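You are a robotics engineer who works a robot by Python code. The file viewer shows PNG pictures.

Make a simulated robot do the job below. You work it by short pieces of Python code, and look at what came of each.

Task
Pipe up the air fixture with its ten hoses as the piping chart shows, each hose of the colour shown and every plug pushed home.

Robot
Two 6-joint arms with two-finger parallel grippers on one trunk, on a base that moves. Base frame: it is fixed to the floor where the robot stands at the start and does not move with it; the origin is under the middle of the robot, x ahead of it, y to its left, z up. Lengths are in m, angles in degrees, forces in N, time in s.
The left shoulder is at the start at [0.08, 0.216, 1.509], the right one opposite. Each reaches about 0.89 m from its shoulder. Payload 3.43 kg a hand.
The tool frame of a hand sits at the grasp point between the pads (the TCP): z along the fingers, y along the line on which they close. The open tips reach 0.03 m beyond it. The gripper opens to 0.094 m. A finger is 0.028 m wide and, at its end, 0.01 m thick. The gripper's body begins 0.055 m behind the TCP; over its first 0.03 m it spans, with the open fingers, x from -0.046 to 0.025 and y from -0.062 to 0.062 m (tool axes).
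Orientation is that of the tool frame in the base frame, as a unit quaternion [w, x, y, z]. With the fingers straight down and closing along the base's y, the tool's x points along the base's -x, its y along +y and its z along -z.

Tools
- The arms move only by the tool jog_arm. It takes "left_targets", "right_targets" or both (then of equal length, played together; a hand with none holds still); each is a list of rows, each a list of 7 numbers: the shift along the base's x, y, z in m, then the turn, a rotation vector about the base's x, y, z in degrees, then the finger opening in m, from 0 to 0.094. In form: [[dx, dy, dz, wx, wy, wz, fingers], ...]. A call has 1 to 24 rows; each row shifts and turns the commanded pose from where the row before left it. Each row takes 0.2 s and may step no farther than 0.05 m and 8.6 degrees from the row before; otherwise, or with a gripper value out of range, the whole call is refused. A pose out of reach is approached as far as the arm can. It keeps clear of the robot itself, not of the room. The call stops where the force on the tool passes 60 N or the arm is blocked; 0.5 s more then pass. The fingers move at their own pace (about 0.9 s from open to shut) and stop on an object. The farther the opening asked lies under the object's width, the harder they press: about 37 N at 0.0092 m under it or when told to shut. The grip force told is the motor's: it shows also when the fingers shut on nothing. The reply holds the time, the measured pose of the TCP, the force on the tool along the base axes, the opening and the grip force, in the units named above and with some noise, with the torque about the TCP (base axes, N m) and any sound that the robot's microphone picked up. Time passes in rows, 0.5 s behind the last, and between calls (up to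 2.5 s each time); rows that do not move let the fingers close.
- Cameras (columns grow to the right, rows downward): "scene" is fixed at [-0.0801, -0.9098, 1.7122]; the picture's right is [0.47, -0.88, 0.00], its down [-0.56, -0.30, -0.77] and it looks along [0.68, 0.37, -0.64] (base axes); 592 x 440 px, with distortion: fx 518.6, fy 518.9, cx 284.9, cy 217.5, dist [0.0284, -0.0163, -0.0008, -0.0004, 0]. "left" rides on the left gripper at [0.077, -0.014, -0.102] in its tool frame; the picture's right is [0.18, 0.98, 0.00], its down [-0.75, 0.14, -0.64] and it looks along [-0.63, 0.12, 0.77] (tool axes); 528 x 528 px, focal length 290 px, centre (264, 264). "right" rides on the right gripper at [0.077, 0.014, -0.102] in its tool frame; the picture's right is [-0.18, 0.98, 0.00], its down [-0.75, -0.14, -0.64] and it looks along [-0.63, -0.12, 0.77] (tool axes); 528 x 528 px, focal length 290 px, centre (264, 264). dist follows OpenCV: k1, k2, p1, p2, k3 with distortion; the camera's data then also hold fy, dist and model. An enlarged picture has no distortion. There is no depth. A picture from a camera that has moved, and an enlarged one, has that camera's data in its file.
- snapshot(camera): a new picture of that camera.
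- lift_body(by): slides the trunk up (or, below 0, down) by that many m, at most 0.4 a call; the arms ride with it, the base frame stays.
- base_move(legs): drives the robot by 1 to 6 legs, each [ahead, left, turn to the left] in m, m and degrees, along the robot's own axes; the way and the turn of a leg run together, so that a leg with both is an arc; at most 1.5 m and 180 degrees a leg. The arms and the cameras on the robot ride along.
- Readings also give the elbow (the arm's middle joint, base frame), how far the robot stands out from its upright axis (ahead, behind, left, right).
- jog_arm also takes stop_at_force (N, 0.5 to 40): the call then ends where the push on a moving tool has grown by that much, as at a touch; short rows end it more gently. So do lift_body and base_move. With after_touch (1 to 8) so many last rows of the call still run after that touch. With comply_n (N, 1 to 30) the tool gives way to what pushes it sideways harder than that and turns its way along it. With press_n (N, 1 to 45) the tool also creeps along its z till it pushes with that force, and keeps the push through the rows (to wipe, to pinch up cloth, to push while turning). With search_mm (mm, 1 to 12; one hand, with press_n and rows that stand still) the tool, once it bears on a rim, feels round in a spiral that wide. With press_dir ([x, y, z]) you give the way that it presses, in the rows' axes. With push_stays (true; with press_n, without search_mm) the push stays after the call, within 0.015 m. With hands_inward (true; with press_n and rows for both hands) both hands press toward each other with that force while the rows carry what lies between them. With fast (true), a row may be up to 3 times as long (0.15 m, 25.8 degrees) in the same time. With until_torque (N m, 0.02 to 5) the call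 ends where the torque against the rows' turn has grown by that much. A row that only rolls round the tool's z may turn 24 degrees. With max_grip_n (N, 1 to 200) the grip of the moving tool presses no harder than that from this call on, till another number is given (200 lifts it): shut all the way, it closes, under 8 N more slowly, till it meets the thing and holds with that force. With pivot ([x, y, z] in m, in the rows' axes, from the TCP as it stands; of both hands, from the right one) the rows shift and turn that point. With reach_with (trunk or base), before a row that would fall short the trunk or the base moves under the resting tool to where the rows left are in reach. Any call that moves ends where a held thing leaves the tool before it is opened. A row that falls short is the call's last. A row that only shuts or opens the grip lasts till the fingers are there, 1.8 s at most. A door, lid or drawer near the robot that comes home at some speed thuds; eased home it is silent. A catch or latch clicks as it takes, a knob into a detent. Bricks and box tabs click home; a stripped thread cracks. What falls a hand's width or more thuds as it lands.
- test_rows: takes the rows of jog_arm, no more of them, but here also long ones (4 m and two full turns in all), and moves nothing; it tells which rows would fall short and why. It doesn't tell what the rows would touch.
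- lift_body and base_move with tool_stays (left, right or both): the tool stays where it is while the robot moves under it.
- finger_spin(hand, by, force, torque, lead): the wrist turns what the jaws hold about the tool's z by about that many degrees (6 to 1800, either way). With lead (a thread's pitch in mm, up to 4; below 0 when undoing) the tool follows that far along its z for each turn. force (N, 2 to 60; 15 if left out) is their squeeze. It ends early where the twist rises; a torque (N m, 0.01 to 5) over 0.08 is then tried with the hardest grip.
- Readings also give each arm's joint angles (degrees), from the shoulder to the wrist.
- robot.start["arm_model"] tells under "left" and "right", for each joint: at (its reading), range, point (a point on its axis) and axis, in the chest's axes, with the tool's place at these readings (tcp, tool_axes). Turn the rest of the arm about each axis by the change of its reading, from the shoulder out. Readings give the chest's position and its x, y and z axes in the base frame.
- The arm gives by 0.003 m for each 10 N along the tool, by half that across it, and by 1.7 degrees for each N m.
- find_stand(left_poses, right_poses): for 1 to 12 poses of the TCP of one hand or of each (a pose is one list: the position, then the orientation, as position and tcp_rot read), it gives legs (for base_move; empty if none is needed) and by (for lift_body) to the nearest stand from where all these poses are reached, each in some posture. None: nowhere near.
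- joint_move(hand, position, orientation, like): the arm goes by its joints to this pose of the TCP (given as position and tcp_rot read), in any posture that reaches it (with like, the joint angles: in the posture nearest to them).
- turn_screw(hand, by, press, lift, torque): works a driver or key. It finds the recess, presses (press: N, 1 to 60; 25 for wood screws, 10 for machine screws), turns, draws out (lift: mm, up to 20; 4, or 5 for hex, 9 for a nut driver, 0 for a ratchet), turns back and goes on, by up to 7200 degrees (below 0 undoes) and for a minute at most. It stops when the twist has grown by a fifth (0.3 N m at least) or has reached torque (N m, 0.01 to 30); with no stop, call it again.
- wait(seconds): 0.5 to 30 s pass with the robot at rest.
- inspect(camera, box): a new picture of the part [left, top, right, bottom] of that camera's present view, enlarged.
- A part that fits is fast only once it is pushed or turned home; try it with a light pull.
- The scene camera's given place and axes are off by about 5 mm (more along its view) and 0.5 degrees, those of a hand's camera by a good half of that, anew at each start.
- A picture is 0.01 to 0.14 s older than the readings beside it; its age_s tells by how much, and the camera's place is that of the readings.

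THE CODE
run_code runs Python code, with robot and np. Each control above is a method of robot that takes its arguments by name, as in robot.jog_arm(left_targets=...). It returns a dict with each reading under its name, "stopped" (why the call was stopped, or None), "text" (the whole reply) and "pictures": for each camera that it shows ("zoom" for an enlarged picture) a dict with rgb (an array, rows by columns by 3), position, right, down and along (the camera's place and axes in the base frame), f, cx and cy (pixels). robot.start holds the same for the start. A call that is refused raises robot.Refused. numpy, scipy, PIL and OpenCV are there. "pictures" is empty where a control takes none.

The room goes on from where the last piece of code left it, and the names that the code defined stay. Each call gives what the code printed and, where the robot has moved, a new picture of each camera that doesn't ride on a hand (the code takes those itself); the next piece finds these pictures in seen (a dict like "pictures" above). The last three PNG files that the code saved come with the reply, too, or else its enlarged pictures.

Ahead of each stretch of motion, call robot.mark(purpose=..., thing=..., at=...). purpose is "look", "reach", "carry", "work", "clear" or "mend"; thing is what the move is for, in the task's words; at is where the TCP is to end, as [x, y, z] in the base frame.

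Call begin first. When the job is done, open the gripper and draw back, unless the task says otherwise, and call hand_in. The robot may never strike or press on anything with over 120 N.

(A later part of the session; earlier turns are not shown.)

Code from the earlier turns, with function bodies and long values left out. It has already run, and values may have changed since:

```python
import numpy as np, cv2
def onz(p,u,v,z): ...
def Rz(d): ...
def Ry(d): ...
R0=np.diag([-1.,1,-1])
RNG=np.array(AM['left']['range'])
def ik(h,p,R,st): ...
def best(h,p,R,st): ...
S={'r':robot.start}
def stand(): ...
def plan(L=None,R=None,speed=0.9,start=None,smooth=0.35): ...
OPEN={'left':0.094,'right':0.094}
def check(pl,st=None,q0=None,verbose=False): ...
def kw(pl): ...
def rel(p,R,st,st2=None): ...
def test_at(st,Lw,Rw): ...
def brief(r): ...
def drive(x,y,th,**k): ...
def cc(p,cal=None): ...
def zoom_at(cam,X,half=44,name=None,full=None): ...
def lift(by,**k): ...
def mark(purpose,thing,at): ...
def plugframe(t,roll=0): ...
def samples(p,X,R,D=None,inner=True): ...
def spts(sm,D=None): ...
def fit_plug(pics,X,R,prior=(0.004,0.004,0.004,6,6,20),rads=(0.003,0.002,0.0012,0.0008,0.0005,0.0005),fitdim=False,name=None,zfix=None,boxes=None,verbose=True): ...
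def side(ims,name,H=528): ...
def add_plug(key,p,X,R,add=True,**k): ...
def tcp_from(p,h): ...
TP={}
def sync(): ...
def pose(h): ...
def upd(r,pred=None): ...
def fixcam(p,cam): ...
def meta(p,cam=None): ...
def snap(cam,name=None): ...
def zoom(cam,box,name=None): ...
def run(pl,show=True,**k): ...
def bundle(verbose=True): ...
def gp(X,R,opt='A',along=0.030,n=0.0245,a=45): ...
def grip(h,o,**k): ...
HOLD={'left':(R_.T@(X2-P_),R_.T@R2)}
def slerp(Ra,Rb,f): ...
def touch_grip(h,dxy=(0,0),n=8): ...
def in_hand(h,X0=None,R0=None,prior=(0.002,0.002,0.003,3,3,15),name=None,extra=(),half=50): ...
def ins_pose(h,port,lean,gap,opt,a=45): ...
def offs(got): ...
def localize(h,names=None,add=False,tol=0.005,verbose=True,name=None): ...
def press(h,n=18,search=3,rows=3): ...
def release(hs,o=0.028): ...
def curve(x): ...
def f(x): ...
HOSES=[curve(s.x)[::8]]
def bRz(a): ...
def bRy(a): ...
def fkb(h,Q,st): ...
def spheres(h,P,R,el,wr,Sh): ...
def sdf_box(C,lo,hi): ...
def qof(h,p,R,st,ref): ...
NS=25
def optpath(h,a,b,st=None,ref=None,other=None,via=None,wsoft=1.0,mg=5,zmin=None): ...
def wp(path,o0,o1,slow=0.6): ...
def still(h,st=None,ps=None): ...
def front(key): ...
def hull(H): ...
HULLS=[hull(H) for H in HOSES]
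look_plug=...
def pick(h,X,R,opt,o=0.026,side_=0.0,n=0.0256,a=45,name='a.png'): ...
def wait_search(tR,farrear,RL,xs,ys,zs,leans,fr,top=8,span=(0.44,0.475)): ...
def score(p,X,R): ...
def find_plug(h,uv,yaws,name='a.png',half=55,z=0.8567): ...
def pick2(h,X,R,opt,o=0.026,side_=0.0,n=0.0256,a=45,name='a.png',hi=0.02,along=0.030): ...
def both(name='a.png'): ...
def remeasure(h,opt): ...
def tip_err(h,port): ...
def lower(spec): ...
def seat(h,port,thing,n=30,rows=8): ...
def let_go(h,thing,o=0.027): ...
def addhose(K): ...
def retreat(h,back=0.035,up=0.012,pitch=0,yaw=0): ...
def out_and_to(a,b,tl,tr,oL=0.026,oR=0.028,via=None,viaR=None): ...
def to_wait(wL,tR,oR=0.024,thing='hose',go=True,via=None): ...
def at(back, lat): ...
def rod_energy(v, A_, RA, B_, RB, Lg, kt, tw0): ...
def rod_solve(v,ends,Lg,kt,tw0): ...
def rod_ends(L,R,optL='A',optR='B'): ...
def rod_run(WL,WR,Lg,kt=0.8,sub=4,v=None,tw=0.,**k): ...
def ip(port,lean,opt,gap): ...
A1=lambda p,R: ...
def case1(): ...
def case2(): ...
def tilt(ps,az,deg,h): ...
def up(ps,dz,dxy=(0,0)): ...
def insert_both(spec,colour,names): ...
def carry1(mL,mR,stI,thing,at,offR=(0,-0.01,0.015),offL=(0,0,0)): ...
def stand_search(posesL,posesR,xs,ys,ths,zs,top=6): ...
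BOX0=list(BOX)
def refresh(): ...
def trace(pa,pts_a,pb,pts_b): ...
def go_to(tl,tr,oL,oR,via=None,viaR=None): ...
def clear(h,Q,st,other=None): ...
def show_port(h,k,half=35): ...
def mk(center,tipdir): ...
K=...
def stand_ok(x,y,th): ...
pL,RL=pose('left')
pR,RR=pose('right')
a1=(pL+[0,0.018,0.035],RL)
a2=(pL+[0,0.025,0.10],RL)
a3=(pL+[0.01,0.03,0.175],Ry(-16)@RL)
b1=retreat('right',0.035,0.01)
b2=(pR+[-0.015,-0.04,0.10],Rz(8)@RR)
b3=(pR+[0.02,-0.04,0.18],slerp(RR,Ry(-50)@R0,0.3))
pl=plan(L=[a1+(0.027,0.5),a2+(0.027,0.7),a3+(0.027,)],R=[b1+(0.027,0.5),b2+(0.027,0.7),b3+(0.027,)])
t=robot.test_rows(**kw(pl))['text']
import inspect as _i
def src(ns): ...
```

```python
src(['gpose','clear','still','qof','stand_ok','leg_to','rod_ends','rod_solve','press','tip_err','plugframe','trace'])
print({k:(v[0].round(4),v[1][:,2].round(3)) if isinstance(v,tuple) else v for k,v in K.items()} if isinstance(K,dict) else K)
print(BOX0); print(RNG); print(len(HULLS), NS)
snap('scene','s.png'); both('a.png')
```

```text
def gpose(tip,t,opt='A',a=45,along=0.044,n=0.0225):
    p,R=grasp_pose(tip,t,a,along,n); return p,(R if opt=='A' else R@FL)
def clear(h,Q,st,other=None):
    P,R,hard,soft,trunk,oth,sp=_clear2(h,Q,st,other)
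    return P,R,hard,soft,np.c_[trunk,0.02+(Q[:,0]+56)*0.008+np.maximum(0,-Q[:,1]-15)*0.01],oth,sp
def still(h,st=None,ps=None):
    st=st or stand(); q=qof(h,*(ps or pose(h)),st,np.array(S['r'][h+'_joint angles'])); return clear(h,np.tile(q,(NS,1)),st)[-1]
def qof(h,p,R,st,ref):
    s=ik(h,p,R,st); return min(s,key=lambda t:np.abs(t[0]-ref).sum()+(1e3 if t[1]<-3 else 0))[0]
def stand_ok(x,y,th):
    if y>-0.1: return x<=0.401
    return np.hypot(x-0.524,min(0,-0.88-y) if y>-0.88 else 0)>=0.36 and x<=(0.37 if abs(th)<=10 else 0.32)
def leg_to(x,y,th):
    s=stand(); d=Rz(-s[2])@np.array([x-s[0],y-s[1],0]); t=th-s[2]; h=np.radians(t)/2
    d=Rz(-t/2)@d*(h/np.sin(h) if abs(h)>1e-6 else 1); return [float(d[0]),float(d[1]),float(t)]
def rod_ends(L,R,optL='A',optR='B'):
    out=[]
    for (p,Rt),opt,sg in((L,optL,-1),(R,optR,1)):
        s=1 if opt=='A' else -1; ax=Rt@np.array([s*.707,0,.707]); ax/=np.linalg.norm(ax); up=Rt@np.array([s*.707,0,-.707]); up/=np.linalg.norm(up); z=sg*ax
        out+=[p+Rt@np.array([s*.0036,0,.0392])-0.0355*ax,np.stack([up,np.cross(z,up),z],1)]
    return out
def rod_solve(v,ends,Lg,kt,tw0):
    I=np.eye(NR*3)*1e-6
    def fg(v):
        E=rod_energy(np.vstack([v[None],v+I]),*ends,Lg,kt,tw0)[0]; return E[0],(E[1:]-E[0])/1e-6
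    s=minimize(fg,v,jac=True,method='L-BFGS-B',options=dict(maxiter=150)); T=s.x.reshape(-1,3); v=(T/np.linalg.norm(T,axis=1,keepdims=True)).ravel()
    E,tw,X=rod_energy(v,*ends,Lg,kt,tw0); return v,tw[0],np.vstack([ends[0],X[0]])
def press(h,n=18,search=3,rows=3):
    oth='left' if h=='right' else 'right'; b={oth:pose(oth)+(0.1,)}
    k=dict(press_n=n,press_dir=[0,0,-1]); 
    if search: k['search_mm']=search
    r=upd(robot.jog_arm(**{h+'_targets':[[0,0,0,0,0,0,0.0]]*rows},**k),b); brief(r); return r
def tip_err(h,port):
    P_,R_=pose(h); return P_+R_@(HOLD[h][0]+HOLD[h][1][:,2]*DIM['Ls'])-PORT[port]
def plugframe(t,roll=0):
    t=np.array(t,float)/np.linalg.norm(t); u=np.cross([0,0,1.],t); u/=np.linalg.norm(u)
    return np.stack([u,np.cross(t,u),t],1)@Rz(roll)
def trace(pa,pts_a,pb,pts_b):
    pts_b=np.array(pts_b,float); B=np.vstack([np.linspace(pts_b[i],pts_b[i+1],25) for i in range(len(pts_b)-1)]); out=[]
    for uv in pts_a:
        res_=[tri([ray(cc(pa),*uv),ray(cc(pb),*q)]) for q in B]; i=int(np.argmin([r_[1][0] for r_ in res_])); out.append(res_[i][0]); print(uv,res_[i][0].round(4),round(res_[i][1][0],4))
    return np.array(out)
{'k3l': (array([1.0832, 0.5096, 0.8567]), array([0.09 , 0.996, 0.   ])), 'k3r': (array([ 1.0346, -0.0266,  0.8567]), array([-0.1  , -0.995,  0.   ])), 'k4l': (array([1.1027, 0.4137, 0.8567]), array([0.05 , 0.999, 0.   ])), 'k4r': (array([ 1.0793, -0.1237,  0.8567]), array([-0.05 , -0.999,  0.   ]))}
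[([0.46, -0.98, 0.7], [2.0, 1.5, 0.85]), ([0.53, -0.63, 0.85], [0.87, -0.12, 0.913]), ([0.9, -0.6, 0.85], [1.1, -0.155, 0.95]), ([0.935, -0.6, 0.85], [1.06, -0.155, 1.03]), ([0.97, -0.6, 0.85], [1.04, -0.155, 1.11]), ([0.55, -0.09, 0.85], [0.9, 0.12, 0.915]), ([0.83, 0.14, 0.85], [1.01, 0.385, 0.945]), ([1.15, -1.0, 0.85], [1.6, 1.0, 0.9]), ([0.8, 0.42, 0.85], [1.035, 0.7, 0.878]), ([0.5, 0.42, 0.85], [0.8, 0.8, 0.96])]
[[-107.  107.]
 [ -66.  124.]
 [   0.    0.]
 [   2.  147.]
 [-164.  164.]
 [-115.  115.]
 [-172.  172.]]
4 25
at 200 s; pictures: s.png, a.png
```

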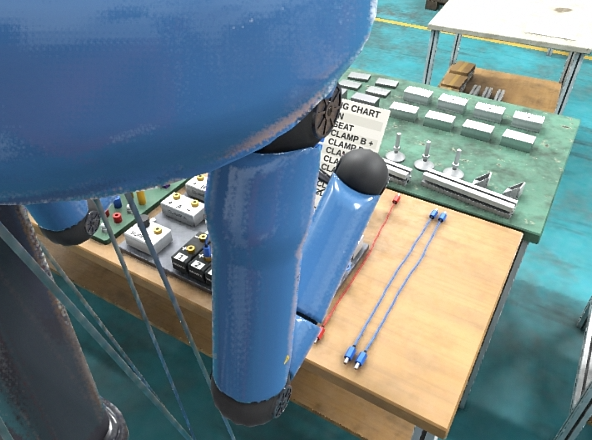

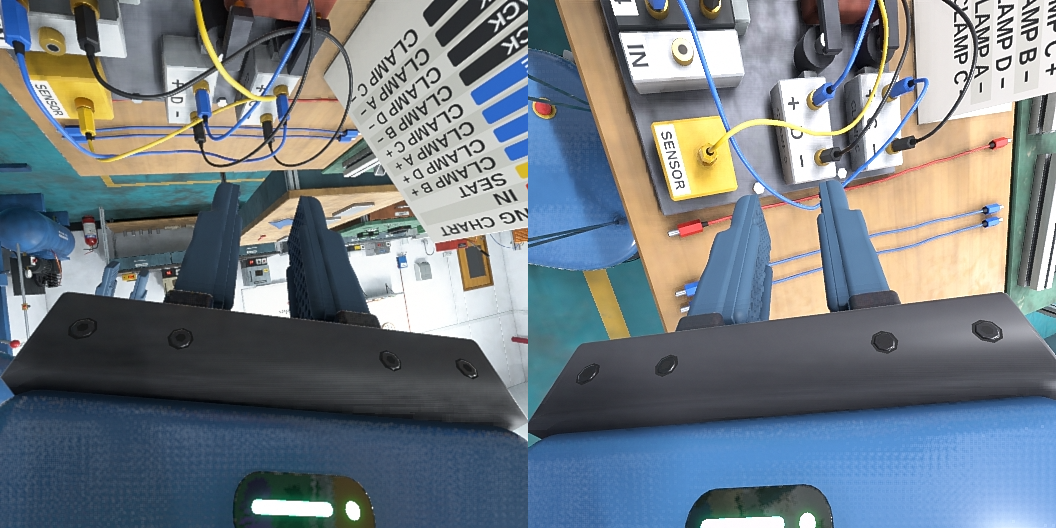

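```python
st3=(0.39,0.22,0,1.295)
gl=gp(*K['k3l'],'A',n=0.0256); gr=gp(*K['k3r'],'A',n=0.0256)
print(gl[0],gr[0]); print([round(best(h,*up(g,dz),st3),1) for h,g in(('left',gl),('right',gr)) for dz in(0,0.05,0.1,0.2)])
mark('reach','black hose',gl[0]); r=drive(*st3[:3]); snap('scene','s.png'); both('a.png'); zoom('scene',[110,140,400,355],'b.png')
```

```text
[1.08053891 0.47976562 0.8823    ] [1.03762191 0.00321911 0.8823    ]
[np.float64(16.8), np.float64(16.3), np.float64(10.7), np.float64(2.0), np.float64(11.4), np.float64(4.7), np.float64(-0.8), np.float64(-9.1)]
t 204.8 stopped None stand [ 0.389  0.221 -0.086  1.505]
   left [0.8908, 0.3616, 1.1174] F [-0.7, -0.1, 0.4] T [-0.01, 0.03, 0.01] w 0.0273 g 0.1
   right [0.7707, 0.0647, 1.1182] F [-0.1, -0.2, 0.2] T [-0.01, -0.01, -0.01] w 0.0274 g 0.1
  > stops so far: 1, the hardest at 66 N
at 205 s; pictures: scene, s.png, a.png, b.png
```

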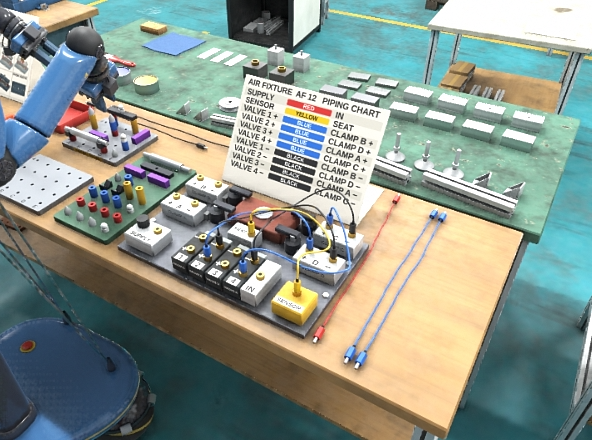

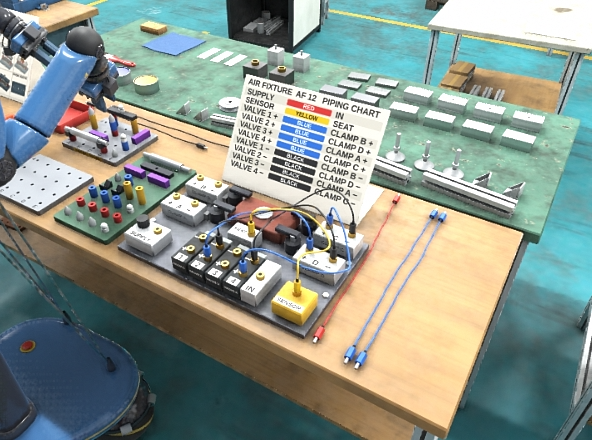

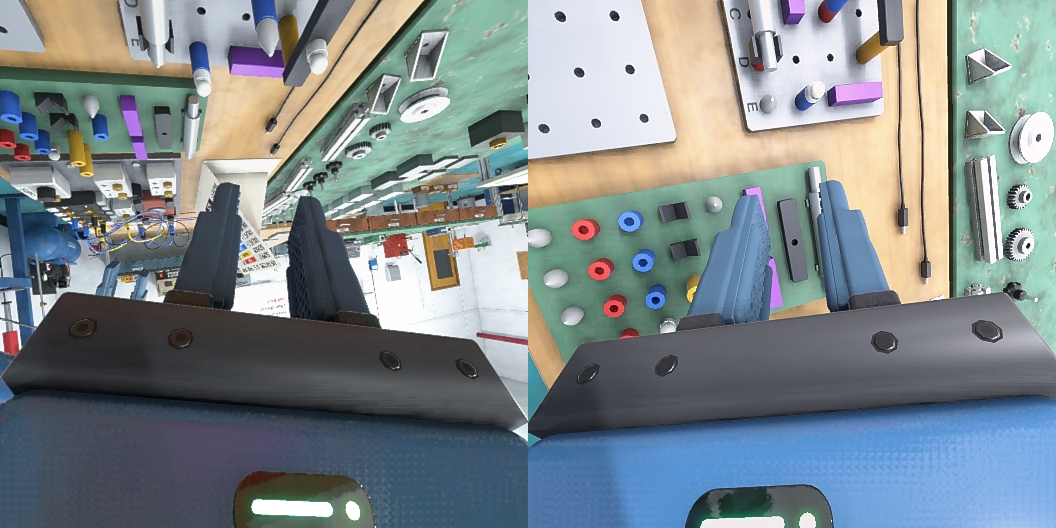

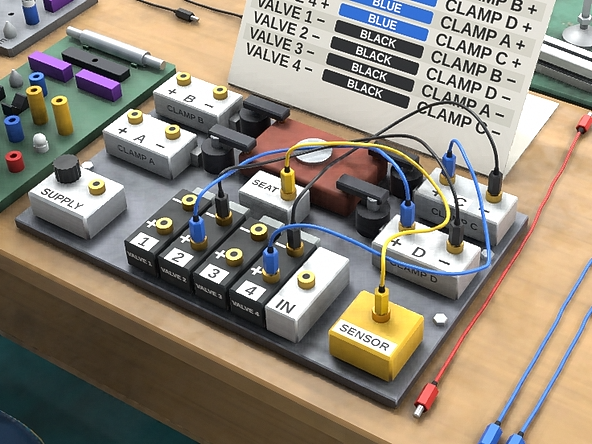

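```python
f=snap('right'); print(onz(cc(f),375,218,0.8567),onz(cc(f),397,270,0.8567))
X3,R3=find_plug('right',(375,218),[-100,-90,-80],name='a.png',half=44)
X4,R4=find_plug('right',(397,270),[-100,-90,-80],name='b.png',half=44)
zoom('left',[60,170,240,300],'c.png')
```

```text
[ 1.03638258 -0.01228333  0.8567    ] [ 1.07043118 -0.11141765  0.8567    ]
[(32.2, -95.6), (32.1, -95.8), (17.7, -83.3)]
fit [ 1.0353 -0.0252  0.8567] axis [-0.105 -0.994  0.009] shift(plug axes) [0. 0. 0.] [-0.5 -0.4  0.1] sd [0.18 0.05 0.18] [2.1 1.8 1.5] inl [(103, 0.84)] 
[(31.9, -93.8), (25.7, -85.7), (21.5, -99.7)]
fit [ 1.0713 -0.1245  0.8567] axis [-0.06  -0.998 -0.012] shift(plug axes) [-0. -0. -0.] [ 0.5  0.4 -0. ] sd [0.18 0.05 0.2 ] [1.5 1.3 1.8] inl [(102, 0.94)]
at 205 s; pictures: a.png, b.png, c.png
```

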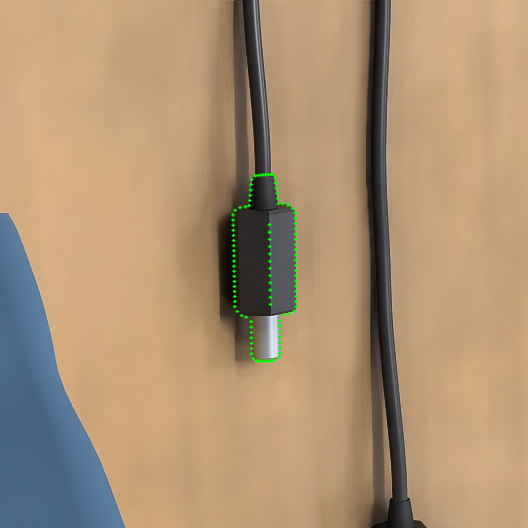

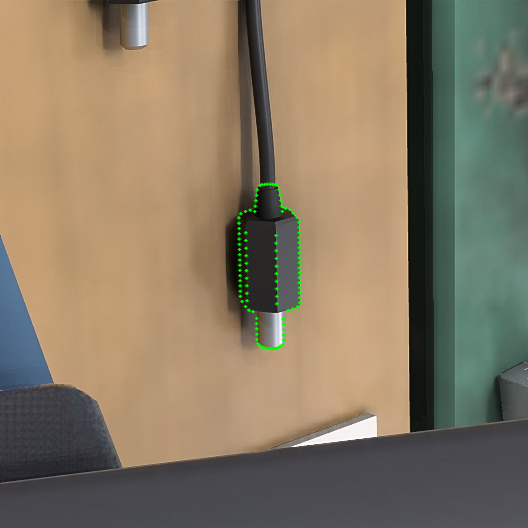

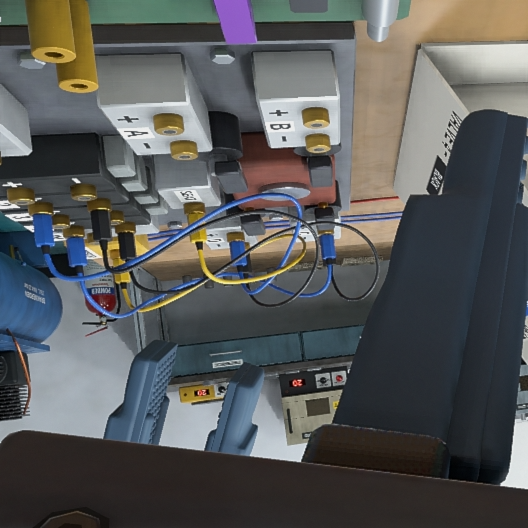

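```python
K['k3r']=(X3,R3); K['k4r']=(X4,R4)
st3=stand()[:3]+(1.295,)
gl=gp(*K['k3l'],'A',n=0.0256); gr=gp(*K['k3r'],'A',n=0.0256)
for z in (1.25,1.275,1.295,1.32,1.35):
    s_=st3[:3]+(z,); print(z,[round(float(best(h,*up(g,dz),s_)),1) for h,g in(('left',gl),('right',gr)) for dz in(0,0.035,0.07)])
tl=rel(*up(gl,0.035),st3); tr=rel(*up(gr,0.035),st3)
for h,t in(('left',tl),('right',tr)):
    print(h,S['r'][h+'_joint angles']); print([(s[0].round(),round(s[1],1)) for s in ik(h,*t,stand())[:2]])
pl=go_to(tl,tr,0.028,0.028)
```

```text
1.25 [16.9, 12.9, 9.2, 5.4, 1.4, -2.1]
1.275 [20.3, 15.7, 11.8, 8.7, 4.2, 0.3]
1.295 [16.5, 18.2, 14.0, 11.6, 6.7, 2.5]
1.32 [8.2, 19.1, 16.9, 11.6, 10.1, 5.4]
1.35 [-99.0, 10.1, 20.3, -6.7, 13.3, 9.4]
left [11.0, 5.3, 0.0, 110.3, 48.5, -99.5, -85.4]
[(array([ -9.,  46.,   0.,  49., -45., -97., -91.]), np.float64(18.2)), (array([ -9.,  46.,   0.,  49., 135.,  97.,  89.]), np.float64(18.2))]
right [3.9, -15.6, 0.0, 139.3, 23.3, -99.4, 92.6]
[(array([ -14.,   45.,    0.,   51.,  -44., -108.,  -80.]), np.float64(6.7)), (array([-14.,  45.,   0.,  51., 136., 108., 100.]), np.float64(6.7))]
right clear: hard 0.076 soft 0.270 trunk 0.042 other 1.000 mid [[0.83, 0.06, 1.07], [0.89, 0.05, 1.04], [0.95, 0.04, 1.02], [0.98, 0.02, 1.04], [1.01, 0.01, 1.08]]
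left clear: hard 0.126 soft 0.671 trunk 0.103 other 0.091 mid [[0.93, 0.38, 1.11], [0.97, 0.4, 1.11], [1.0, 0.42, 1.11], [1.03, 0.44, 1.11], [1.06, 0.46, 1.12]]
left 24 rows; margins [16, 14, 13, 12, 11, 10, 9, 9, 8, 8, 8, 8, 8, 8, 9, 10, 10, 11, 12, 14, 15, 16, 17, 17, 18] max jump 4 end q [ -9.  46.   0.  49. -45. -97. -91.]
right 24 rows; margins [8, 13, 11, 9, 8, 7, 6, 5, 5, 5, 5, 5, 5, 5, 5, 5, 5, 5, 5, 5, 5, 6, 6, 6, 7] max jump 8 end q [ -14.   45.    0.   51.  -44. -108.  -80.]
arm gap [0.32, 0.32, 0.33, 0.33, 0.34, 0.35, 0.35, 0.36, 0.37, 0.38, 0.38, 0.39, 0.38, 0.36, 0.35, 0.33, 0.31, 0.29, 0.27, 0.25, 0.23, 0.22, 0.2, 0.2, 0.19]
every row is in reach
[[0.891 0.362 1.116 0.772 0.065 1.118]
 [0.911 0.372 1.112 0.804 0.062 1.093]
 [0.931 0.383 1.111 0.837 0.058 1.071]
 [0.951 0.393 1.11  0.87  0.054 1.052]
 [0.971 0.404 1.109 0.902 0.048 1.035]
 [0.989 0.414 1.109 0.93  0.041 1.026]
 [1.006 0.424 1.11  0.954 0.034 1.025]
 [1.023 0.434 1.111 0.974 0.027 1.032]
 [1.038 0.444 1.114 0.991 0.02  1.047]
 [1.052 0.454 1.117 1.006 0.014 1.067]
 [1.065 0.464 1.12  1.02  0.009 1.09 ]
 [1.074 0.473 1.123 1.03  0.006 1.11 ]
 [1.081 0.48  1.127 1.038 0.005 1.127]]
at 205 s; pictures: scene
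```

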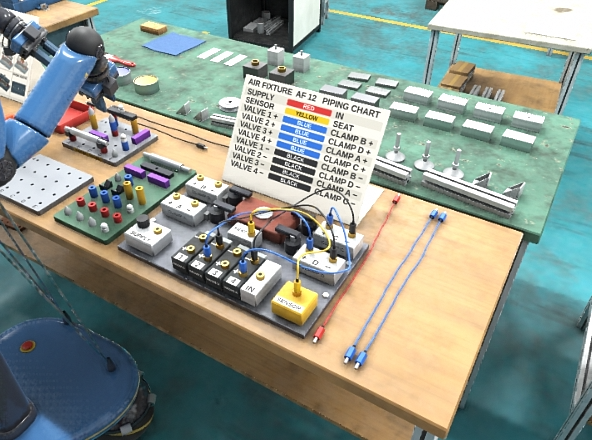

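```python
H0={h:HOLD[h] for h in HOLD}; print(HOLD)
def nominal(opt):
    s=1 if opt=='A' else -1; ax=np.array([s*.7071,0,.7071]); u=np.array([0,1.,0]); return np.array([s*.0036,0,.0392]),np.stack([u,np.cross(ax,u),ax],1)
HOLD['left']=nominal('A'); HOLD['right']=nominal('A')
for pl_,pr_ in(('A-','3-'),('B-','1-')):
  for lr in (-150,-160,-170,180,170):
    print(pl_,pr_,'lean R',lr)
    PL=[ins_pose('left',pl_,100,g,'A') for g in(-0.012,0.05)]; PR=[ins_pose('right',pr_,lr,g,'A') for g in(-0.012,0.05)]
    o=stand_search(PL,PR,[0.1,0.15,0.2,0.25,0.3],np.arange(-0.5,-0.05,0.05),[0,-10,10],[1.35,1.42,1.5],top=3)
    s_=o[0][1]; print('   ',ik('left',*PL[0],s_)[0][0].round(),[s[0].round() for s in ik('right',*PR[0],s_)[:2]])
HOLD.update(H0)
```

```text
{'left': (array([3.11478597e-03, 6.41869978e-05, 4.06958255e-02]), array([[ 0.00166784,  0.70653098,  0.70768015],
       [-0.99997145, -0.00403737,  0.00638753],
       [ 0.00737016, -0.7076706 ,  0.70650407]])), 'right': (array([-2.55338444e-03,  4.78846093e-05,  3.72643358e-02]), array([[ 0.02481297, -0.70147336, -0.71226361],
       [ 0.99960836,  0.02663186,  0.00859473],
       [ 0.01293993, -0.71219792,  0.70185945]]))}
A- 3- lean R -150
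38.5 [  0.15  -0.1  -10.     1.5 ] [38. 41. 48. 39.]
36.8 [  0.15  -0.15 -10.     1.5 ] [42. 37. 53. 41.]
36.3 [  0.2  -0.1 -10.    1.5] [49. 41. 45. 36.]
    [ -8.  19.   0.  63.  44. -65. -75.] [array([ 19.,  -3.,   0.,  91.,  41., -67., -69.]), array([  19.,   -3.,    0.,   91., -139.,   67.,  111.])]
A- 3- lean R -160
38.5 [  0.15  -0.1  -10.     1.5 ] [38. 41. 52. 41.]
36.8 [  0.15  -0.15 -10.     1.5 ] [42. 37. 50. 38.]
34.4 [  0.2  -0.1 -10.    1.5] [49. 41. 46. 34.]
    [ -8.  19.   0.  63.  44. -65. -75.] [array([ 16.,  -7.,   0.,  95.,  36., -59., -57.]), array([  16.,   -7.,    0.,   95., -144.,   59.,  123.])]
A- 3- lean R -170
38.0 [  0.15  -0.1  -10.     1.5 ] [38. 41. 50. 38.]
35.9 [  0.15  -0.15 -10.     1.5 ] [42. 37. 48. 36.]
32.9 [  0.1   -0.1  -10.     1.42] [41. 33. 42. 33.]
    [ -8.  19.   0.  63.  44. -65. -75.] [array([ 12.,  -9.,   0.,  97.,  28., -51., -42.]), array([  12.,   -9.,    0.,   97., -152.,   51.,  138.])]
A- 3- lean R 180
36.3 [  0.15  -0.1  -10.     1.5 ] [38. 41. 48. 36.]
34.9 [  0.15  -0.15 -10.     1.5 ] [42. 37. 47. 35.]
32.1 [  0.15  -0.2  -10.     1.5 ] [41. 32. 47. 35.]
    [ -8.  19.   0.  63.  44. -65. -75.] [array([  6., -11.,   0.,  99.,  16., -45., -23.]), array([   6.,  -11.,    0.,   99., -164.,   45.,  157.])]
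A- 3- lean R 170
35.7 [  0.15  -0.1  -10.     1.5 ] [38. 41. 47. 36.]
35.1 [  0.15  -0.15 -10.     1.5 ] [42. 37. 47. 35.]
32.1 [  0.15  -0.2  -10.     1.5 ] [41. 32. 47. 36.]
    [ -8.  19.   0.  63.  44. -65. -75.] [array([  0., -12.,   0., 100.,   0., -43.,  -0.]), array([   0.,  -12.,    0.,  100., -180.,   43.,  180.])]
B- 1- lean R -150
30.4 [  0.2   -0.25 -10.     1.5 ] [30. 31. 45. 33.]
29.6 [  0.2  -0.2 -10.    1.5] [30. 35. 44. 32.]
27.9 [  0.25  -0.25 -10.     1.5 ] [36. 28. 40. 28.]
    [ 10.  24.   0.  55.  46. -75. -91.] [array([-28., -15.,   0., 102.,  12., -43., -17.]), array([ -28.,  -15.,    0.,  102., -168.,   43.,  163.])]
B- 1- lean R -160
30.4 [  0.2   -0.25 -10.     1.5 ] [30. 31. 45. 33.]
29.6 [  0.2  -0.2 -10.    1.5] [30. 35. 43. 31.]
27.9 [  0.25  -0.25 -10.     1.5 ] [36. 28. 40. 28.]
    [ 10.  24.   0.  55.  46. -75. -91.] [array([-35., -15.,   0., 102.,  -5., -42.,   7.]), array([ -35.,  -15.,    0.,  102.,  175.,   42., -173.])]
B- 1- lean R -170
30.4 [  0.2   -0.25 -10.     1.5 ] [30. 31. 46. 34.]
29.6 [  0.2  -0.2 -10.    1.5] [30. 35. 43. 31.]
27.9 [  0.25  -0.25 -10.     1.5 ] [36. 28. 41. 29.]
    [ 10.  24.   0.  55.  46. -75. -91.] [array([-41., -14.,   0., 101., -21., -46.,  30.]), array([ -41.,  -14.,    0.,  101.,  159.,   46., -150.])]
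B- 1- lean R 180
30.4 [  0.2   -0.25 -10.     1.5 ] [30. 31. 48. 36.]
29.6 [  0.2  -0.2 -10.    1.5] [30. 35. 44. 33.]
27.9 [  0.25  -0.25 -10.     1.5 ] [36. 28. 43. 31.]
    [ 10.  24.   0.  55.  46. -75. -91.] [array([-47., -12.,   0.,  99., -32., -53.,  48.]), array([ -47.,  -12.,    0.,   99.,  148.,   53., -132.])]
B- 1- lean R 170
30.4 [  0.2   -0.25 -10.     1.5 ] [30. 31. 51. 39.]
30.0 [ 0.25 -0.25  0.    1.5 ] [35. 31. 42. 30.]
29.7 [  0.25  -0.2  -10.     1.5 ] [41. 32. 42. 30.]
    [ 10.  24.   0.  55.  46. -75. -91.] [array([-51.,  -8.,   0.,  96., -38., -62.,  62.]), array([ -51.,   -8.,    0.,   96.,  142.,   62., -118.])]
at 205 s; pictures: none, as the robot has not moved
```

```python
mark('reach','black hose',gl[0]); r=run(pl); both('a.png')
Xl,Rl=look_plug('left',*K['k3l'],name='b.png',half=44,prior=(0.008,0.004,0.008,1,8,10),rads=(0.008,0.005,0.003,0.002,0.0012,0.0008))
Xr,Rr=look_plug('right',*K['k3r'],name='c.png',half=44)
```

```text
t 209.9 stopped None stand [ 0.388  0.22  -0.092  1.506]
   left [1.0803, 0.4806, 1.1264] F [0.5, 0.2, 0.4] T [0.01, 0.0, -0.01] w 0.0273 g 0.1
   right [1.0387, 0.0031, 1.1256] F [-0.4, 0.3, -0.2] T [0.02, 0.01, 0.0] w 0.0274 g 0.0
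  > left joints allow a turn about the tool's z of: [80.0, -260.0]
  > right joints allow a turn about the tool's z of: [250.0, -90.0]
  > stops so far: 1, the hardest at 66 N
   est left [1.0801 0.4797 1.1264] err [-0.4 -0.1 -0.8] [-0.09  0.18  0.06]
   est right [1.0387 0.0032 1.127 ] err [ 0.3 -1.4 -0.2] [ 0.12  0.09 -0.19]
fit [1.0837 0.5083 0.8567] axis [0.056 0.998 0.002] shift(plug axes) [-0.6 -0.  -1.3] [-0.1  1.9  2.1] sd [0.13 0.05 0.2 ] [1.  0.4 2. ] inl [(105, 0.76)] 
fit [ 1.0347 -0.0248  0.8567] axis [-0.092 -0.996  0.009] shift(plug axes) [-0.6  0.  -0.3] [-0.   0.8 -0.2] sd [0.1  0.05 0.21] [0.5 0.4 1.5] inl [(103, 0.83)]
at 210 s; pictures: scene, a.png, b.png, c.png
```

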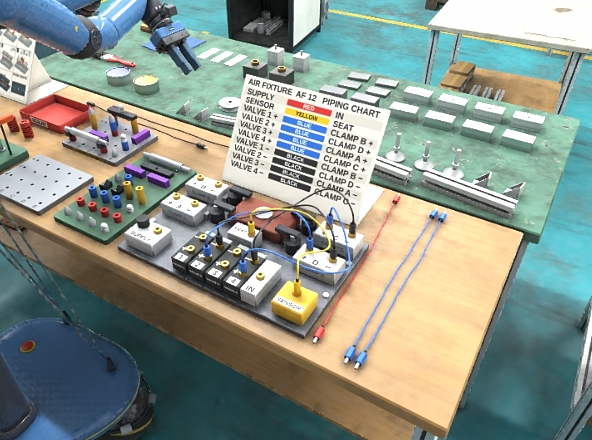

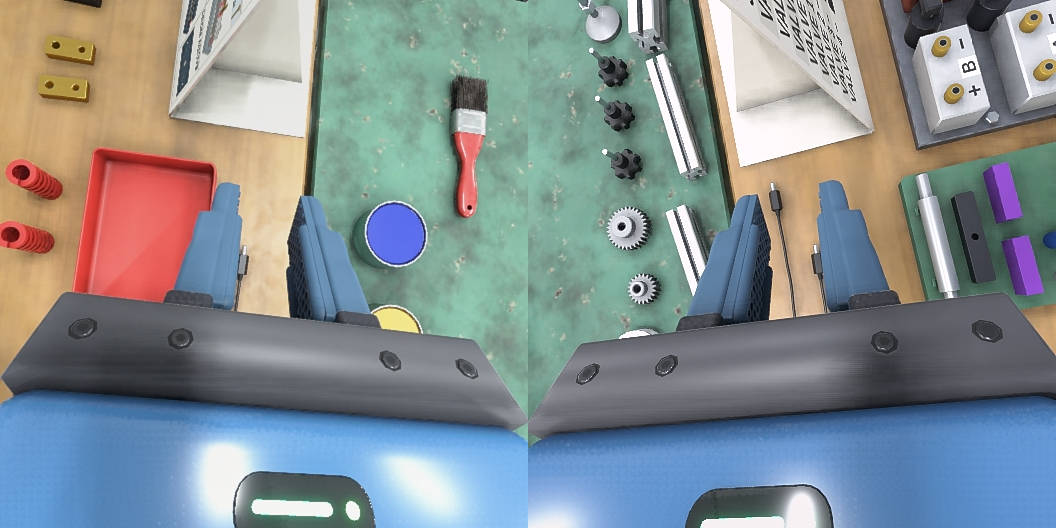

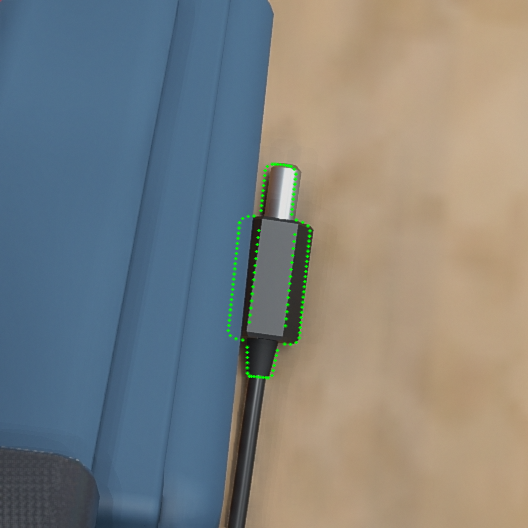

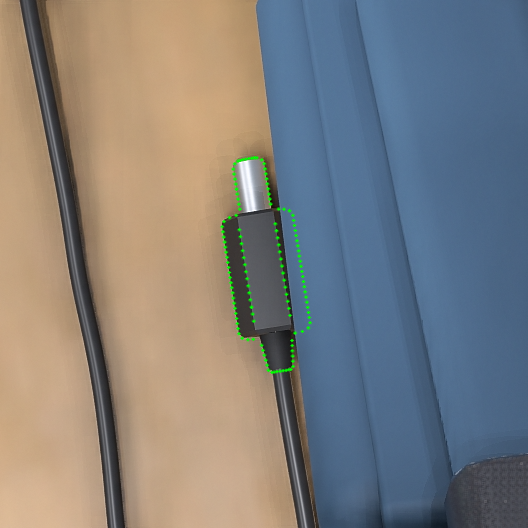

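```python
r=lift(1.298-stand()[3]); both('a.png')
Xl,Rl=look_plug('left',Xl,Rl,name='b.png'); Xr,Rr=look_plug('right',Xr,Rr,name='c.png'); print(pose('left')[0],pose('right')[0])
```

```text
t 213.0 stopped None stand [ 0.388  0.219 -0.092  1.298]
   left [1.0811, 0.4784, 0.9208] F [-0.1, 0.8, -0.3] T [0.0, 0.0, 0.01] w 0.0273 g 0.0
   right [1.0375, 0.0036, 0.9186] F [0.2, 0.1, 0.1] T [0.02, -0.02, 0.02] w 0.0274 g 0.1
  > stops so far: 1, the hardest at 66 N
fit [1.0847 0.5083 0.8567] axis [0.092 0.996 0.002] shift(plug axes) [-1.   0.   0.1] [-0.  -2.  -2.2] sd [0.03 0.05 0.08] [0.5 0.1 0.6] inl [(226, 0.89)] 
fit [ 1.0352 -0.0244  0.8567] axis [-0.094 -0.996  0.008] shift(plug axes) [ 0.5  0.  -0.4] [ 0.1 -0.1  0.2] sd [0.04 0.05 0.1 ] [0.5 0.1 0.6] inl [(240, 0.86)] 
[1.0805781  0.47906588 0.92015244] [1.03839975 0.00356251 0.9199627 ]
at 213 s; pictures: scene, a.png, b.png, c.png
```

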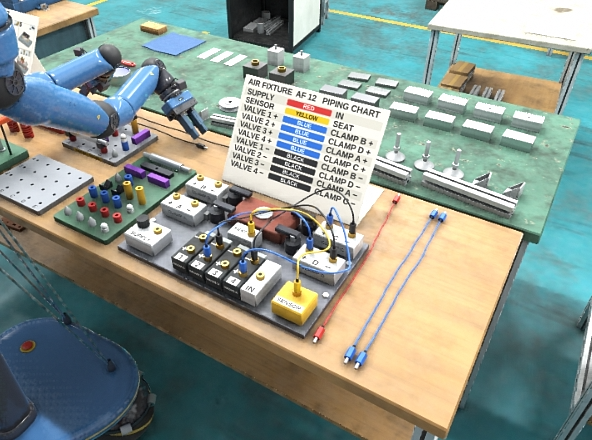

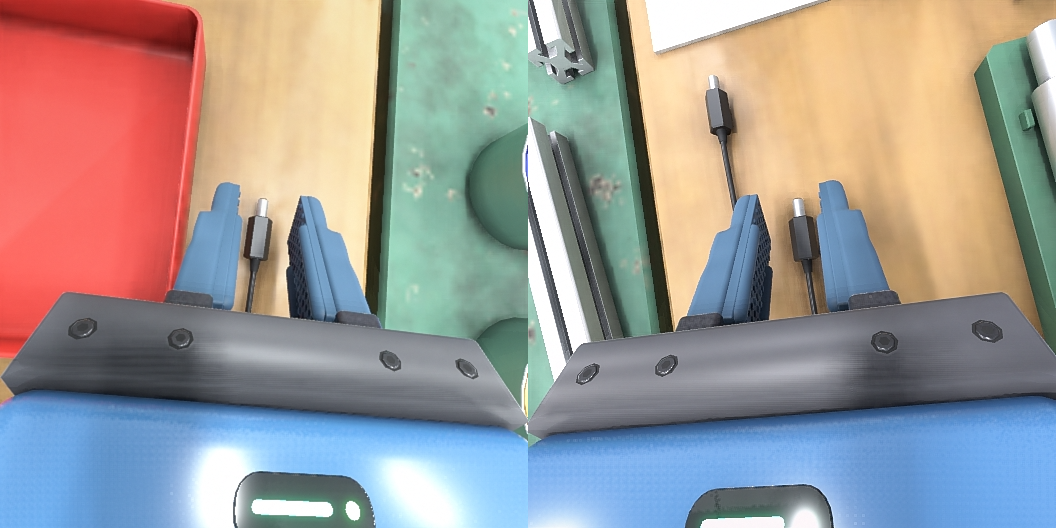

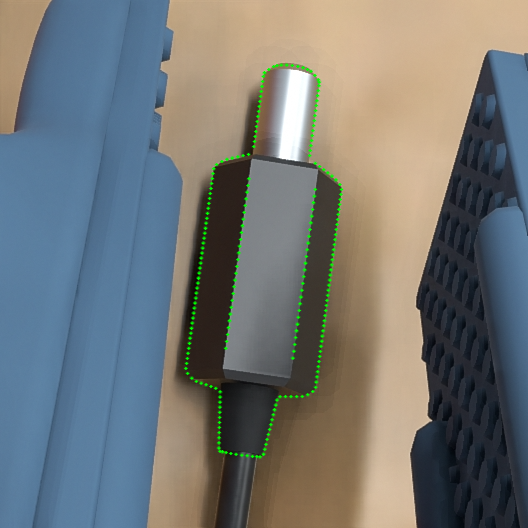

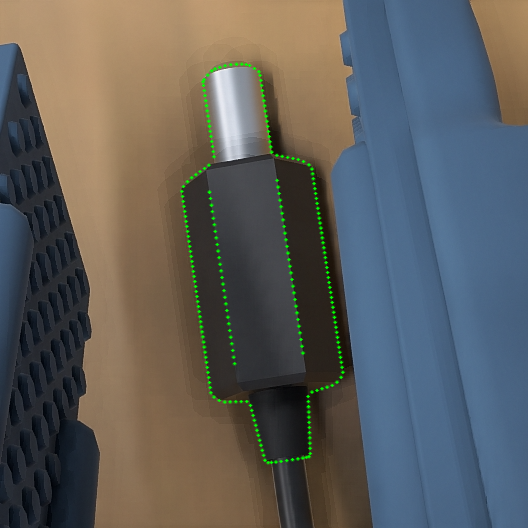

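```python
def pick_both(PL,o=0.026,hi=0.02):
    G={h:gp(*PL[h],'A',n=0.0256) for h in PL}
    pl=plan(**{h[0].upper():[(G[h][0]+[0,0,hi],G[h][1],o),(G[h][0],G[h][1],o,0.22)] for h in PL},smooth=0.15); t=robot.test_rows(**kw(pl))['text']
    if 'every row' not in t: print(t); return
    r=run(pl)
    if r['stopped']: return
    X2={}; vis=[]
    for h,(X,R) in PL.items():
        p=zoom_at(h,X-0.012*R[:,2],half=55); X2[h],R2=fit_plug([p],X,R,prior=(0.003,0.001,0.002,1,5,5)); vis+=S['vis']
        d=R.T@(X2[h]-X); ang=np.degrees(np.arccos(np.clip(R2[:,2]@R[:,2],-1,1)))
        if abs(d[0])>0.003 or abs(d[2])>0.003 or ang>6 or abs(r[h+'_contact_force'][2])>5: print('MOVED',h,d,ang); side(vis,'a.png'); return
    b={x:pose(x)+(0.1,) for x in TP}; r=upd(robot.jog_arm(**{h+'_targets':[[0,0,0,0,0,0,0.0]] for h in PL}),b); brief(r); vis=[]
    for h,(X,R) in PL.items():
        OPEN[h]=0.0; Rg=G[h][1]; X0=X2[h]+((pose(h)[0]-X2[h])@Rg[:,1])*Rg[:,1]; in_hand(h,X0,R,prior=(0.002,0.0006,0.002,1.5,3,15)); vis+=S['vis']
    side(vis,'a.png'); return True
pick_both({'left':(Xl,Rl),'right':(Xr,Rr)})
```

```text
t 214.9 stopped None stand [ 0.388  0.219 -0.092  1.298]
   left [1.0815, 0.4768, 0.8824] F [-0.7, 0.3, -0.2] T [-0.01, 0.02, -0.02] w 0.0265 g 0.1
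   right [1.0376, 0.0063, 0.8809] F [0.0, -0.7, 1.5] T [-0.04, 0.01, 0.0] w 0.0263 g 0.0
  > left joints allow a turn about the tool's z of: [80.0, -250.0]
  > right joints allow a turn about the tool's z of: [240.0, -90.0]
  > stops so far: 1, the hardest at 66 N
   est left [1.0816 0.4783 0.8819] err [-0.4 -0.2 -0.4] [ 0.13 -0.02 -0.13]
   est right [1.0379 0.0056 0.882 ] err [-0.2  0.2 -0.3] [-0.08  0.07 -0.1 ]
fit [1.0845 0.5082 0.8567] axis [ 0.133  0.991 -0.009] shift(plug axes) [ 0.2  0.  -0.1] [ 0.5 -2.4  6.5] sd [0.06 0.47 0.16] [0.8 0.2 0.9] inl [(208, 0.55)] 
fit [ 1.0345 -0.0241  0.8565] axis [-0.092 -0.996 -0.009] shift(plug axes) [-0.7 -0.2 -0.3] [ 1.   0.1 -0. ] sd [0.04 0.33 0.1 ] [0.8 0.1 0.5] inl [(254, 0.92)] 
t 215.7 stopped None stand [ 0.388  0.219 -0.086  1.298]
   left [1.0818, 0.477, 0.882] F [-0.2, 0.8, 0.5] T [0.01, 0.03, 0.02] w 0.0145 g 37.0
   right [1.038, 0.0066, 0.8809] F [0.0, -1.2, 1.8] T [-0.04, -0.01, 0.02] w 0.0144 g 36.9
  > left joints allow a turn about the tool's z of: [80.0, -250.0]
  > right joints allow a turn about the tool's z of: [240.0, -90.0]
  > stops so far: 1, the hardest at 66 N
fit [1.0843 0.5082 0.8564] axis [0.09  0.996 0.002] shift(plug axes) [ 0.  -0.3  0. ] [0.  0.1 0.6] sd [0.07 0.45 0.17] [1.  0.2 0.8] inl [(122, 0.91)] 
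in tool left [ 0.0033 -0.0001  0.0391] axis [ 0.706 -0.004  0.708] u [ 0.   -1.   -0.01]
fit [ 1.0353 -0.0242  0.8562] axis [-0.08  -0.997 -0.008] shift(plug axes) [ 0.2 -0.3  0.1] [ 0.9  0.8 -0.1] sd [0.06 0.44 0.16] [0.9 0.3 0.9] inl [(124, 0.86)] 
in tool right [ 0.003  -0.0002  0.0395] axis [ 0.699 -0.015  0.715] u [-0.01 -1.   -0.01]
at 216 s; pictures: scene, a.png
```

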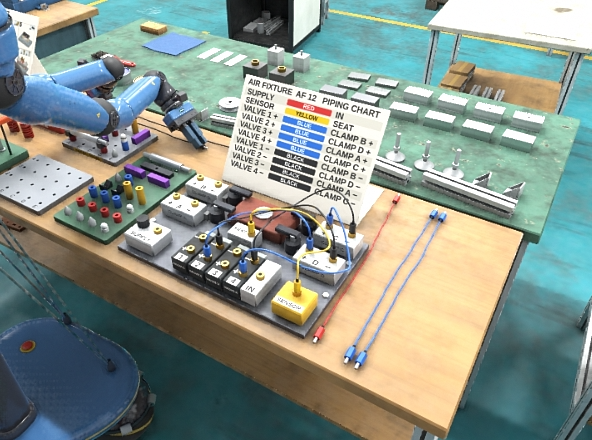

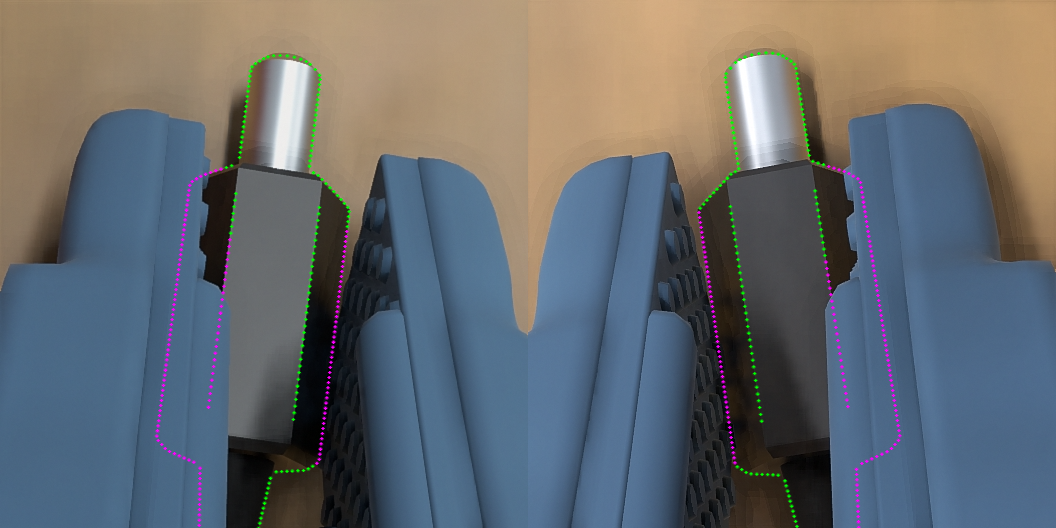

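```python
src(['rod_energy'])
stI=(0.21,-0.17,-5,1.50)
iL=ins_pose('left','A-',100,0.02,'A'); iR=ins_pose('right','3-',180,0.02,'A')
print([round(float(best(h,*up(p,dz),stI)),1) for h,p in(('left',iL),('right',iR)) for dz in(-0.032,0,0.1)])
cL=rel(*pose('left'),stand(),stI); cR=rel(*pose('right'),stand(),stI); print(cL[0],cR[0])
for tl_,az in((0,0),(12,-30),(20,-30)):
    mL=tilt(up(iL,0.10,(0,0.02)),az,tl_,'left'); mR=tilt(up(iR,0.10),az,tl_,'right')
    X,tw,v=rod_run([cL,mL],[cR,mR],0.1,sub=10,optL='A',optR='A'); print(tl_,round(tw,2),X[::max(1,len(X)//8)].round(3).tolist())
    X,tw,v=rod_run([mL,iL],[mR,iR],0.1,sub=4,v=v,tw=tw,optL='A',optR='A'); print('  end',round(tw,2),X[::max(1,len(X)//8)].round(3).tolist())
```

```text
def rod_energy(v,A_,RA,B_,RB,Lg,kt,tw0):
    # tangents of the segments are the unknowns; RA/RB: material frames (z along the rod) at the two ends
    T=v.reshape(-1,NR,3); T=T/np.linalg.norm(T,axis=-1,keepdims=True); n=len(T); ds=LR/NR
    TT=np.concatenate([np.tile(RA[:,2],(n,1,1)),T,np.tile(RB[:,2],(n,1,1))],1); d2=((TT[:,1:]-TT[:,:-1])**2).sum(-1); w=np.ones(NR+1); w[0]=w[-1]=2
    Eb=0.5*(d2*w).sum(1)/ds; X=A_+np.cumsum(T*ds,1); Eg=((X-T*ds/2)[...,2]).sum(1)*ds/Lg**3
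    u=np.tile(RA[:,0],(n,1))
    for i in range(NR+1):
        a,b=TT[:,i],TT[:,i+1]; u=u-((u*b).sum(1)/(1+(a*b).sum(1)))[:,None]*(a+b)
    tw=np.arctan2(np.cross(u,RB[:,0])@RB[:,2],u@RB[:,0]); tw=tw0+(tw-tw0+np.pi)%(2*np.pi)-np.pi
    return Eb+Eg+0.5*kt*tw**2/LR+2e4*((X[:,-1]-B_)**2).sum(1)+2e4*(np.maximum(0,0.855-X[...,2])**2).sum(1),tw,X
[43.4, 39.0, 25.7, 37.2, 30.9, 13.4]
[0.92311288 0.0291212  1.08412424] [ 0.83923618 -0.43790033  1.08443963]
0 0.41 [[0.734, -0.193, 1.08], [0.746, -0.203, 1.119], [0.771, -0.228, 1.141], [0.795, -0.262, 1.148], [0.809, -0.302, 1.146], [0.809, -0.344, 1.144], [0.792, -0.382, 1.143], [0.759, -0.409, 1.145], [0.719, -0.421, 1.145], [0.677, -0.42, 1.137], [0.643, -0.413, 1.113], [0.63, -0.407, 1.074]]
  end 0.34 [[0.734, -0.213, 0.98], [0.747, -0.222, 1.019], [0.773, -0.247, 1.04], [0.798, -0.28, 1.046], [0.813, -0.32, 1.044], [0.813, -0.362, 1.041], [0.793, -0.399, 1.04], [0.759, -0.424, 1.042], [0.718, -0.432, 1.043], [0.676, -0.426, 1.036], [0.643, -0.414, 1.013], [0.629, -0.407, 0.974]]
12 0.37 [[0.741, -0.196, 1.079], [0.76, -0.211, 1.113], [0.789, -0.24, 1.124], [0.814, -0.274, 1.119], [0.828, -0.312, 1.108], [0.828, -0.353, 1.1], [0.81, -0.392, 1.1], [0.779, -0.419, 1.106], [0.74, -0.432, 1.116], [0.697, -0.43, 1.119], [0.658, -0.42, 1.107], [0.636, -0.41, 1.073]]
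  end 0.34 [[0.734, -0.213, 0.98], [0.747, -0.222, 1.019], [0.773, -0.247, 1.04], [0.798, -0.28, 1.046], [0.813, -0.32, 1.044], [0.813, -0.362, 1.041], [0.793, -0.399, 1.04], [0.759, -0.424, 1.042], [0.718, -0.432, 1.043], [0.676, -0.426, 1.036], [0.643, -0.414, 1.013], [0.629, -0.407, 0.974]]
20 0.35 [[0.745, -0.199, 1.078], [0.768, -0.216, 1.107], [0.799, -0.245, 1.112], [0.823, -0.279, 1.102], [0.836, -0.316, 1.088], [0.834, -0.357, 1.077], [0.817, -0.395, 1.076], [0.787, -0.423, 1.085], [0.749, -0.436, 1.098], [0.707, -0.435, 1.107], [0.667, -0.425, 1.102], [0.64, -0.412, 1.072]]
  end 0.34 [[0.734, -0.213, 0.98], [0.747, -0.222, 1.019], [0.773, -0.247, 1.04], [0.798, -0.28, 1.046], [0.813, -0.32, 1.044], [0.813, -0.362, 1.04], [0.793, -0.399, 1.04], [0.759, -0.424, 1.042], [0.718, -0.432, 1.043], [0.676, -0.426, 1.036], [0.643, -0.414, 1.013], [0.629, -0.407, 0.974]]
at 216 s; pictures: none, as the robot has not moved
```

```python
mL=tilt(up(iL,0.10,(0,0.02)),-30,10,'left'); mR=tilt(up(iR,0.10),-30,10,'right')
print(test_at(stI,[mL,iL,up(iL,-0.032)],[mR,iR,up(iR,-0.032)]))
carry1(mL,mR,stI,'black hose',iL[0],offR=(0,0,0))
```

```text
every row is in reach
t 218.8 stopped None stand [ 0.39   0.22  -0.092  1.498]
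   left [1.083, 0.4777, 1.0832] F [0.7, 0.2, -0.4] T [0.01, 0.03, -0.01] w 0.0145 g 37.4
   right [1.0395, 0.0046, 1.0831] F [0.3, 0.6, -0.1] T [0.02, 0.0, 0.02] w 0.0144 g 36.6
  > stops so far: 1, the hardest at 66 N
left 15 rows; margins [16, 20, 16, 12, 9, 7, 5, 4, 4, 4, 5, 6, 8, 10, 13, 16] max jump 8 end q [ -6.  14.   0.  97.  39. -99. -56.]
right 15 rows; margins [12, 8, 5, 3, 1, 0, 0, 1, 2, 4, 7, 11, 16, 19, 16, 13] max jump 11 end q [  3. -19.   0. 134.   9. -80.  -5.]
arm gap [0.19, 0.2, 0.21, 0.23, 0.25, 0.27, 0.29, 0.31, 0.33, 0.34, 0.33, 0.31, 0.3, 0.29, 0.28, 0.27]
every row is in reach
t 226.1 stopped None stand [ 0.21  -0.166 -4.934  1.497]
   left [0.7369, -0.1649, 1.0773] F [0.5, -0.8, 0.1] T [-0.01, 0.02, -0.01] w 0.0144 g 37.1
   right [0.6114, -0.4028, 1.0763] F [0.2, -0.3, -0.7] T [0.01, -0.03, 0.0] w 0.0144 g 37.2
  > stops so far: 1, the hardest at 66 N
at 226 s; pictures: scene, a.png, b.png
```

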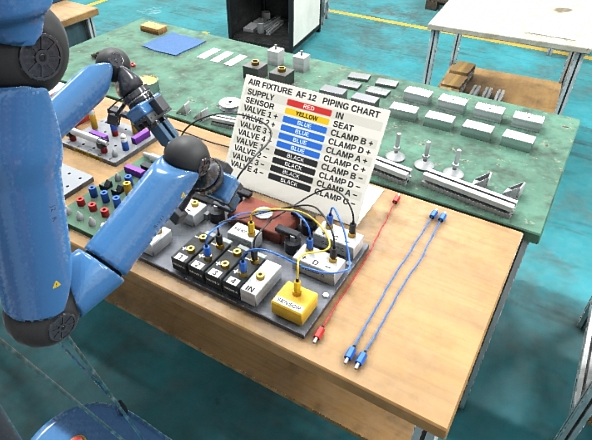

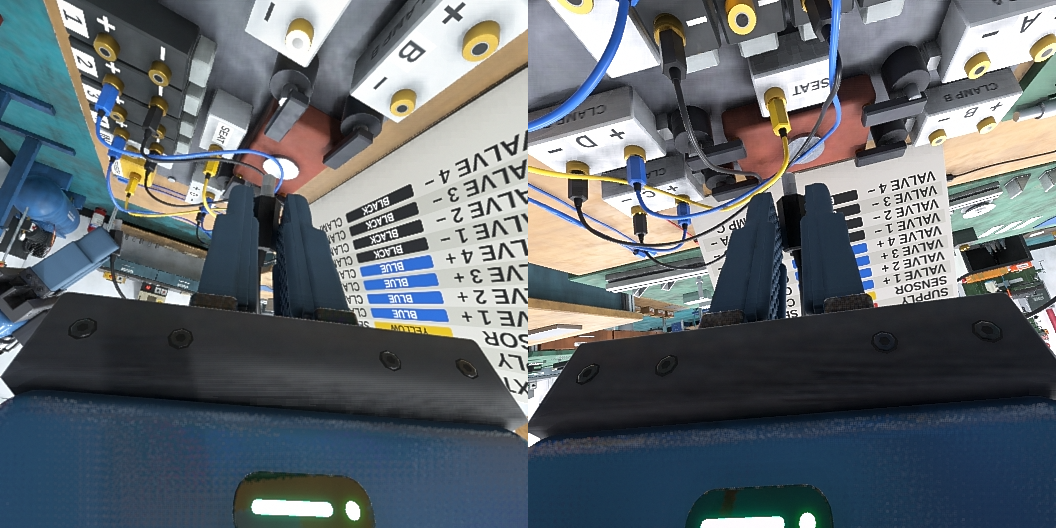

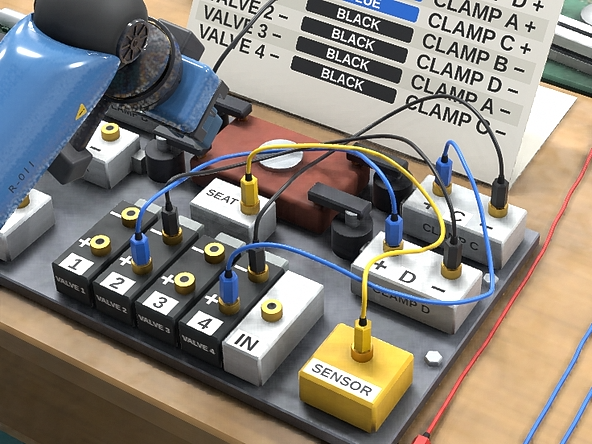

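```python
pa=zoom('scene',[180,190,370,331],'a.png'); pb=zoom('left',[80,70,300,290],'b.png'); pc=zoom('right',[0,0,330,330],'c.png')
for H in HOSES: print(H[::7].round(3).tolist())
```

```text
[[0.587, -0.354, 0.948], [0.605, -0.345, 0.995], [0.67, -0.33, 1.021], [0.741, -0.348, 1.029], [0.779, -0.404, 1.03], [0.771, -0.477, 1.019], [0.736, -0.532, 0.99], [0.717, -0.544, 0.948]]
[[0.628, -0.452, 0.948], [0.642, -0.446, 0.995], [0.71, -0.414, 1.017], [0.802, -0.424, 1.022], [0.863, -0.483, 1.017], [0.864, -0.552, 1.006], [0.829, -0.601, 0.986], [0.812, -0.609, 0.948]]
[[0.633, -0.357, 0.948], [0.652, -0.357, 0.998], [0.713, -0.371, 1.029], [0.772, -0.414, 1.04], [0.795, -0.481, 1.038], [0.774, -0.549, 1.023], [0.731, -0.596, 0.992], [0.714, -0.604, 0.948]]
[[0.582, -0.45, 0.948], [0.588, -0.475, 0.98], [0.61, -0.55, 0.985], [0.65, -0.63, 0.965], [0.695, -0.66, 0.95], [0.75, -0.625, 0.96], [0.8, -0.565, 0.98], [0.815, -0.549, 0.948]]
at 226 s; pictures: a.png, b.png, c.png
```

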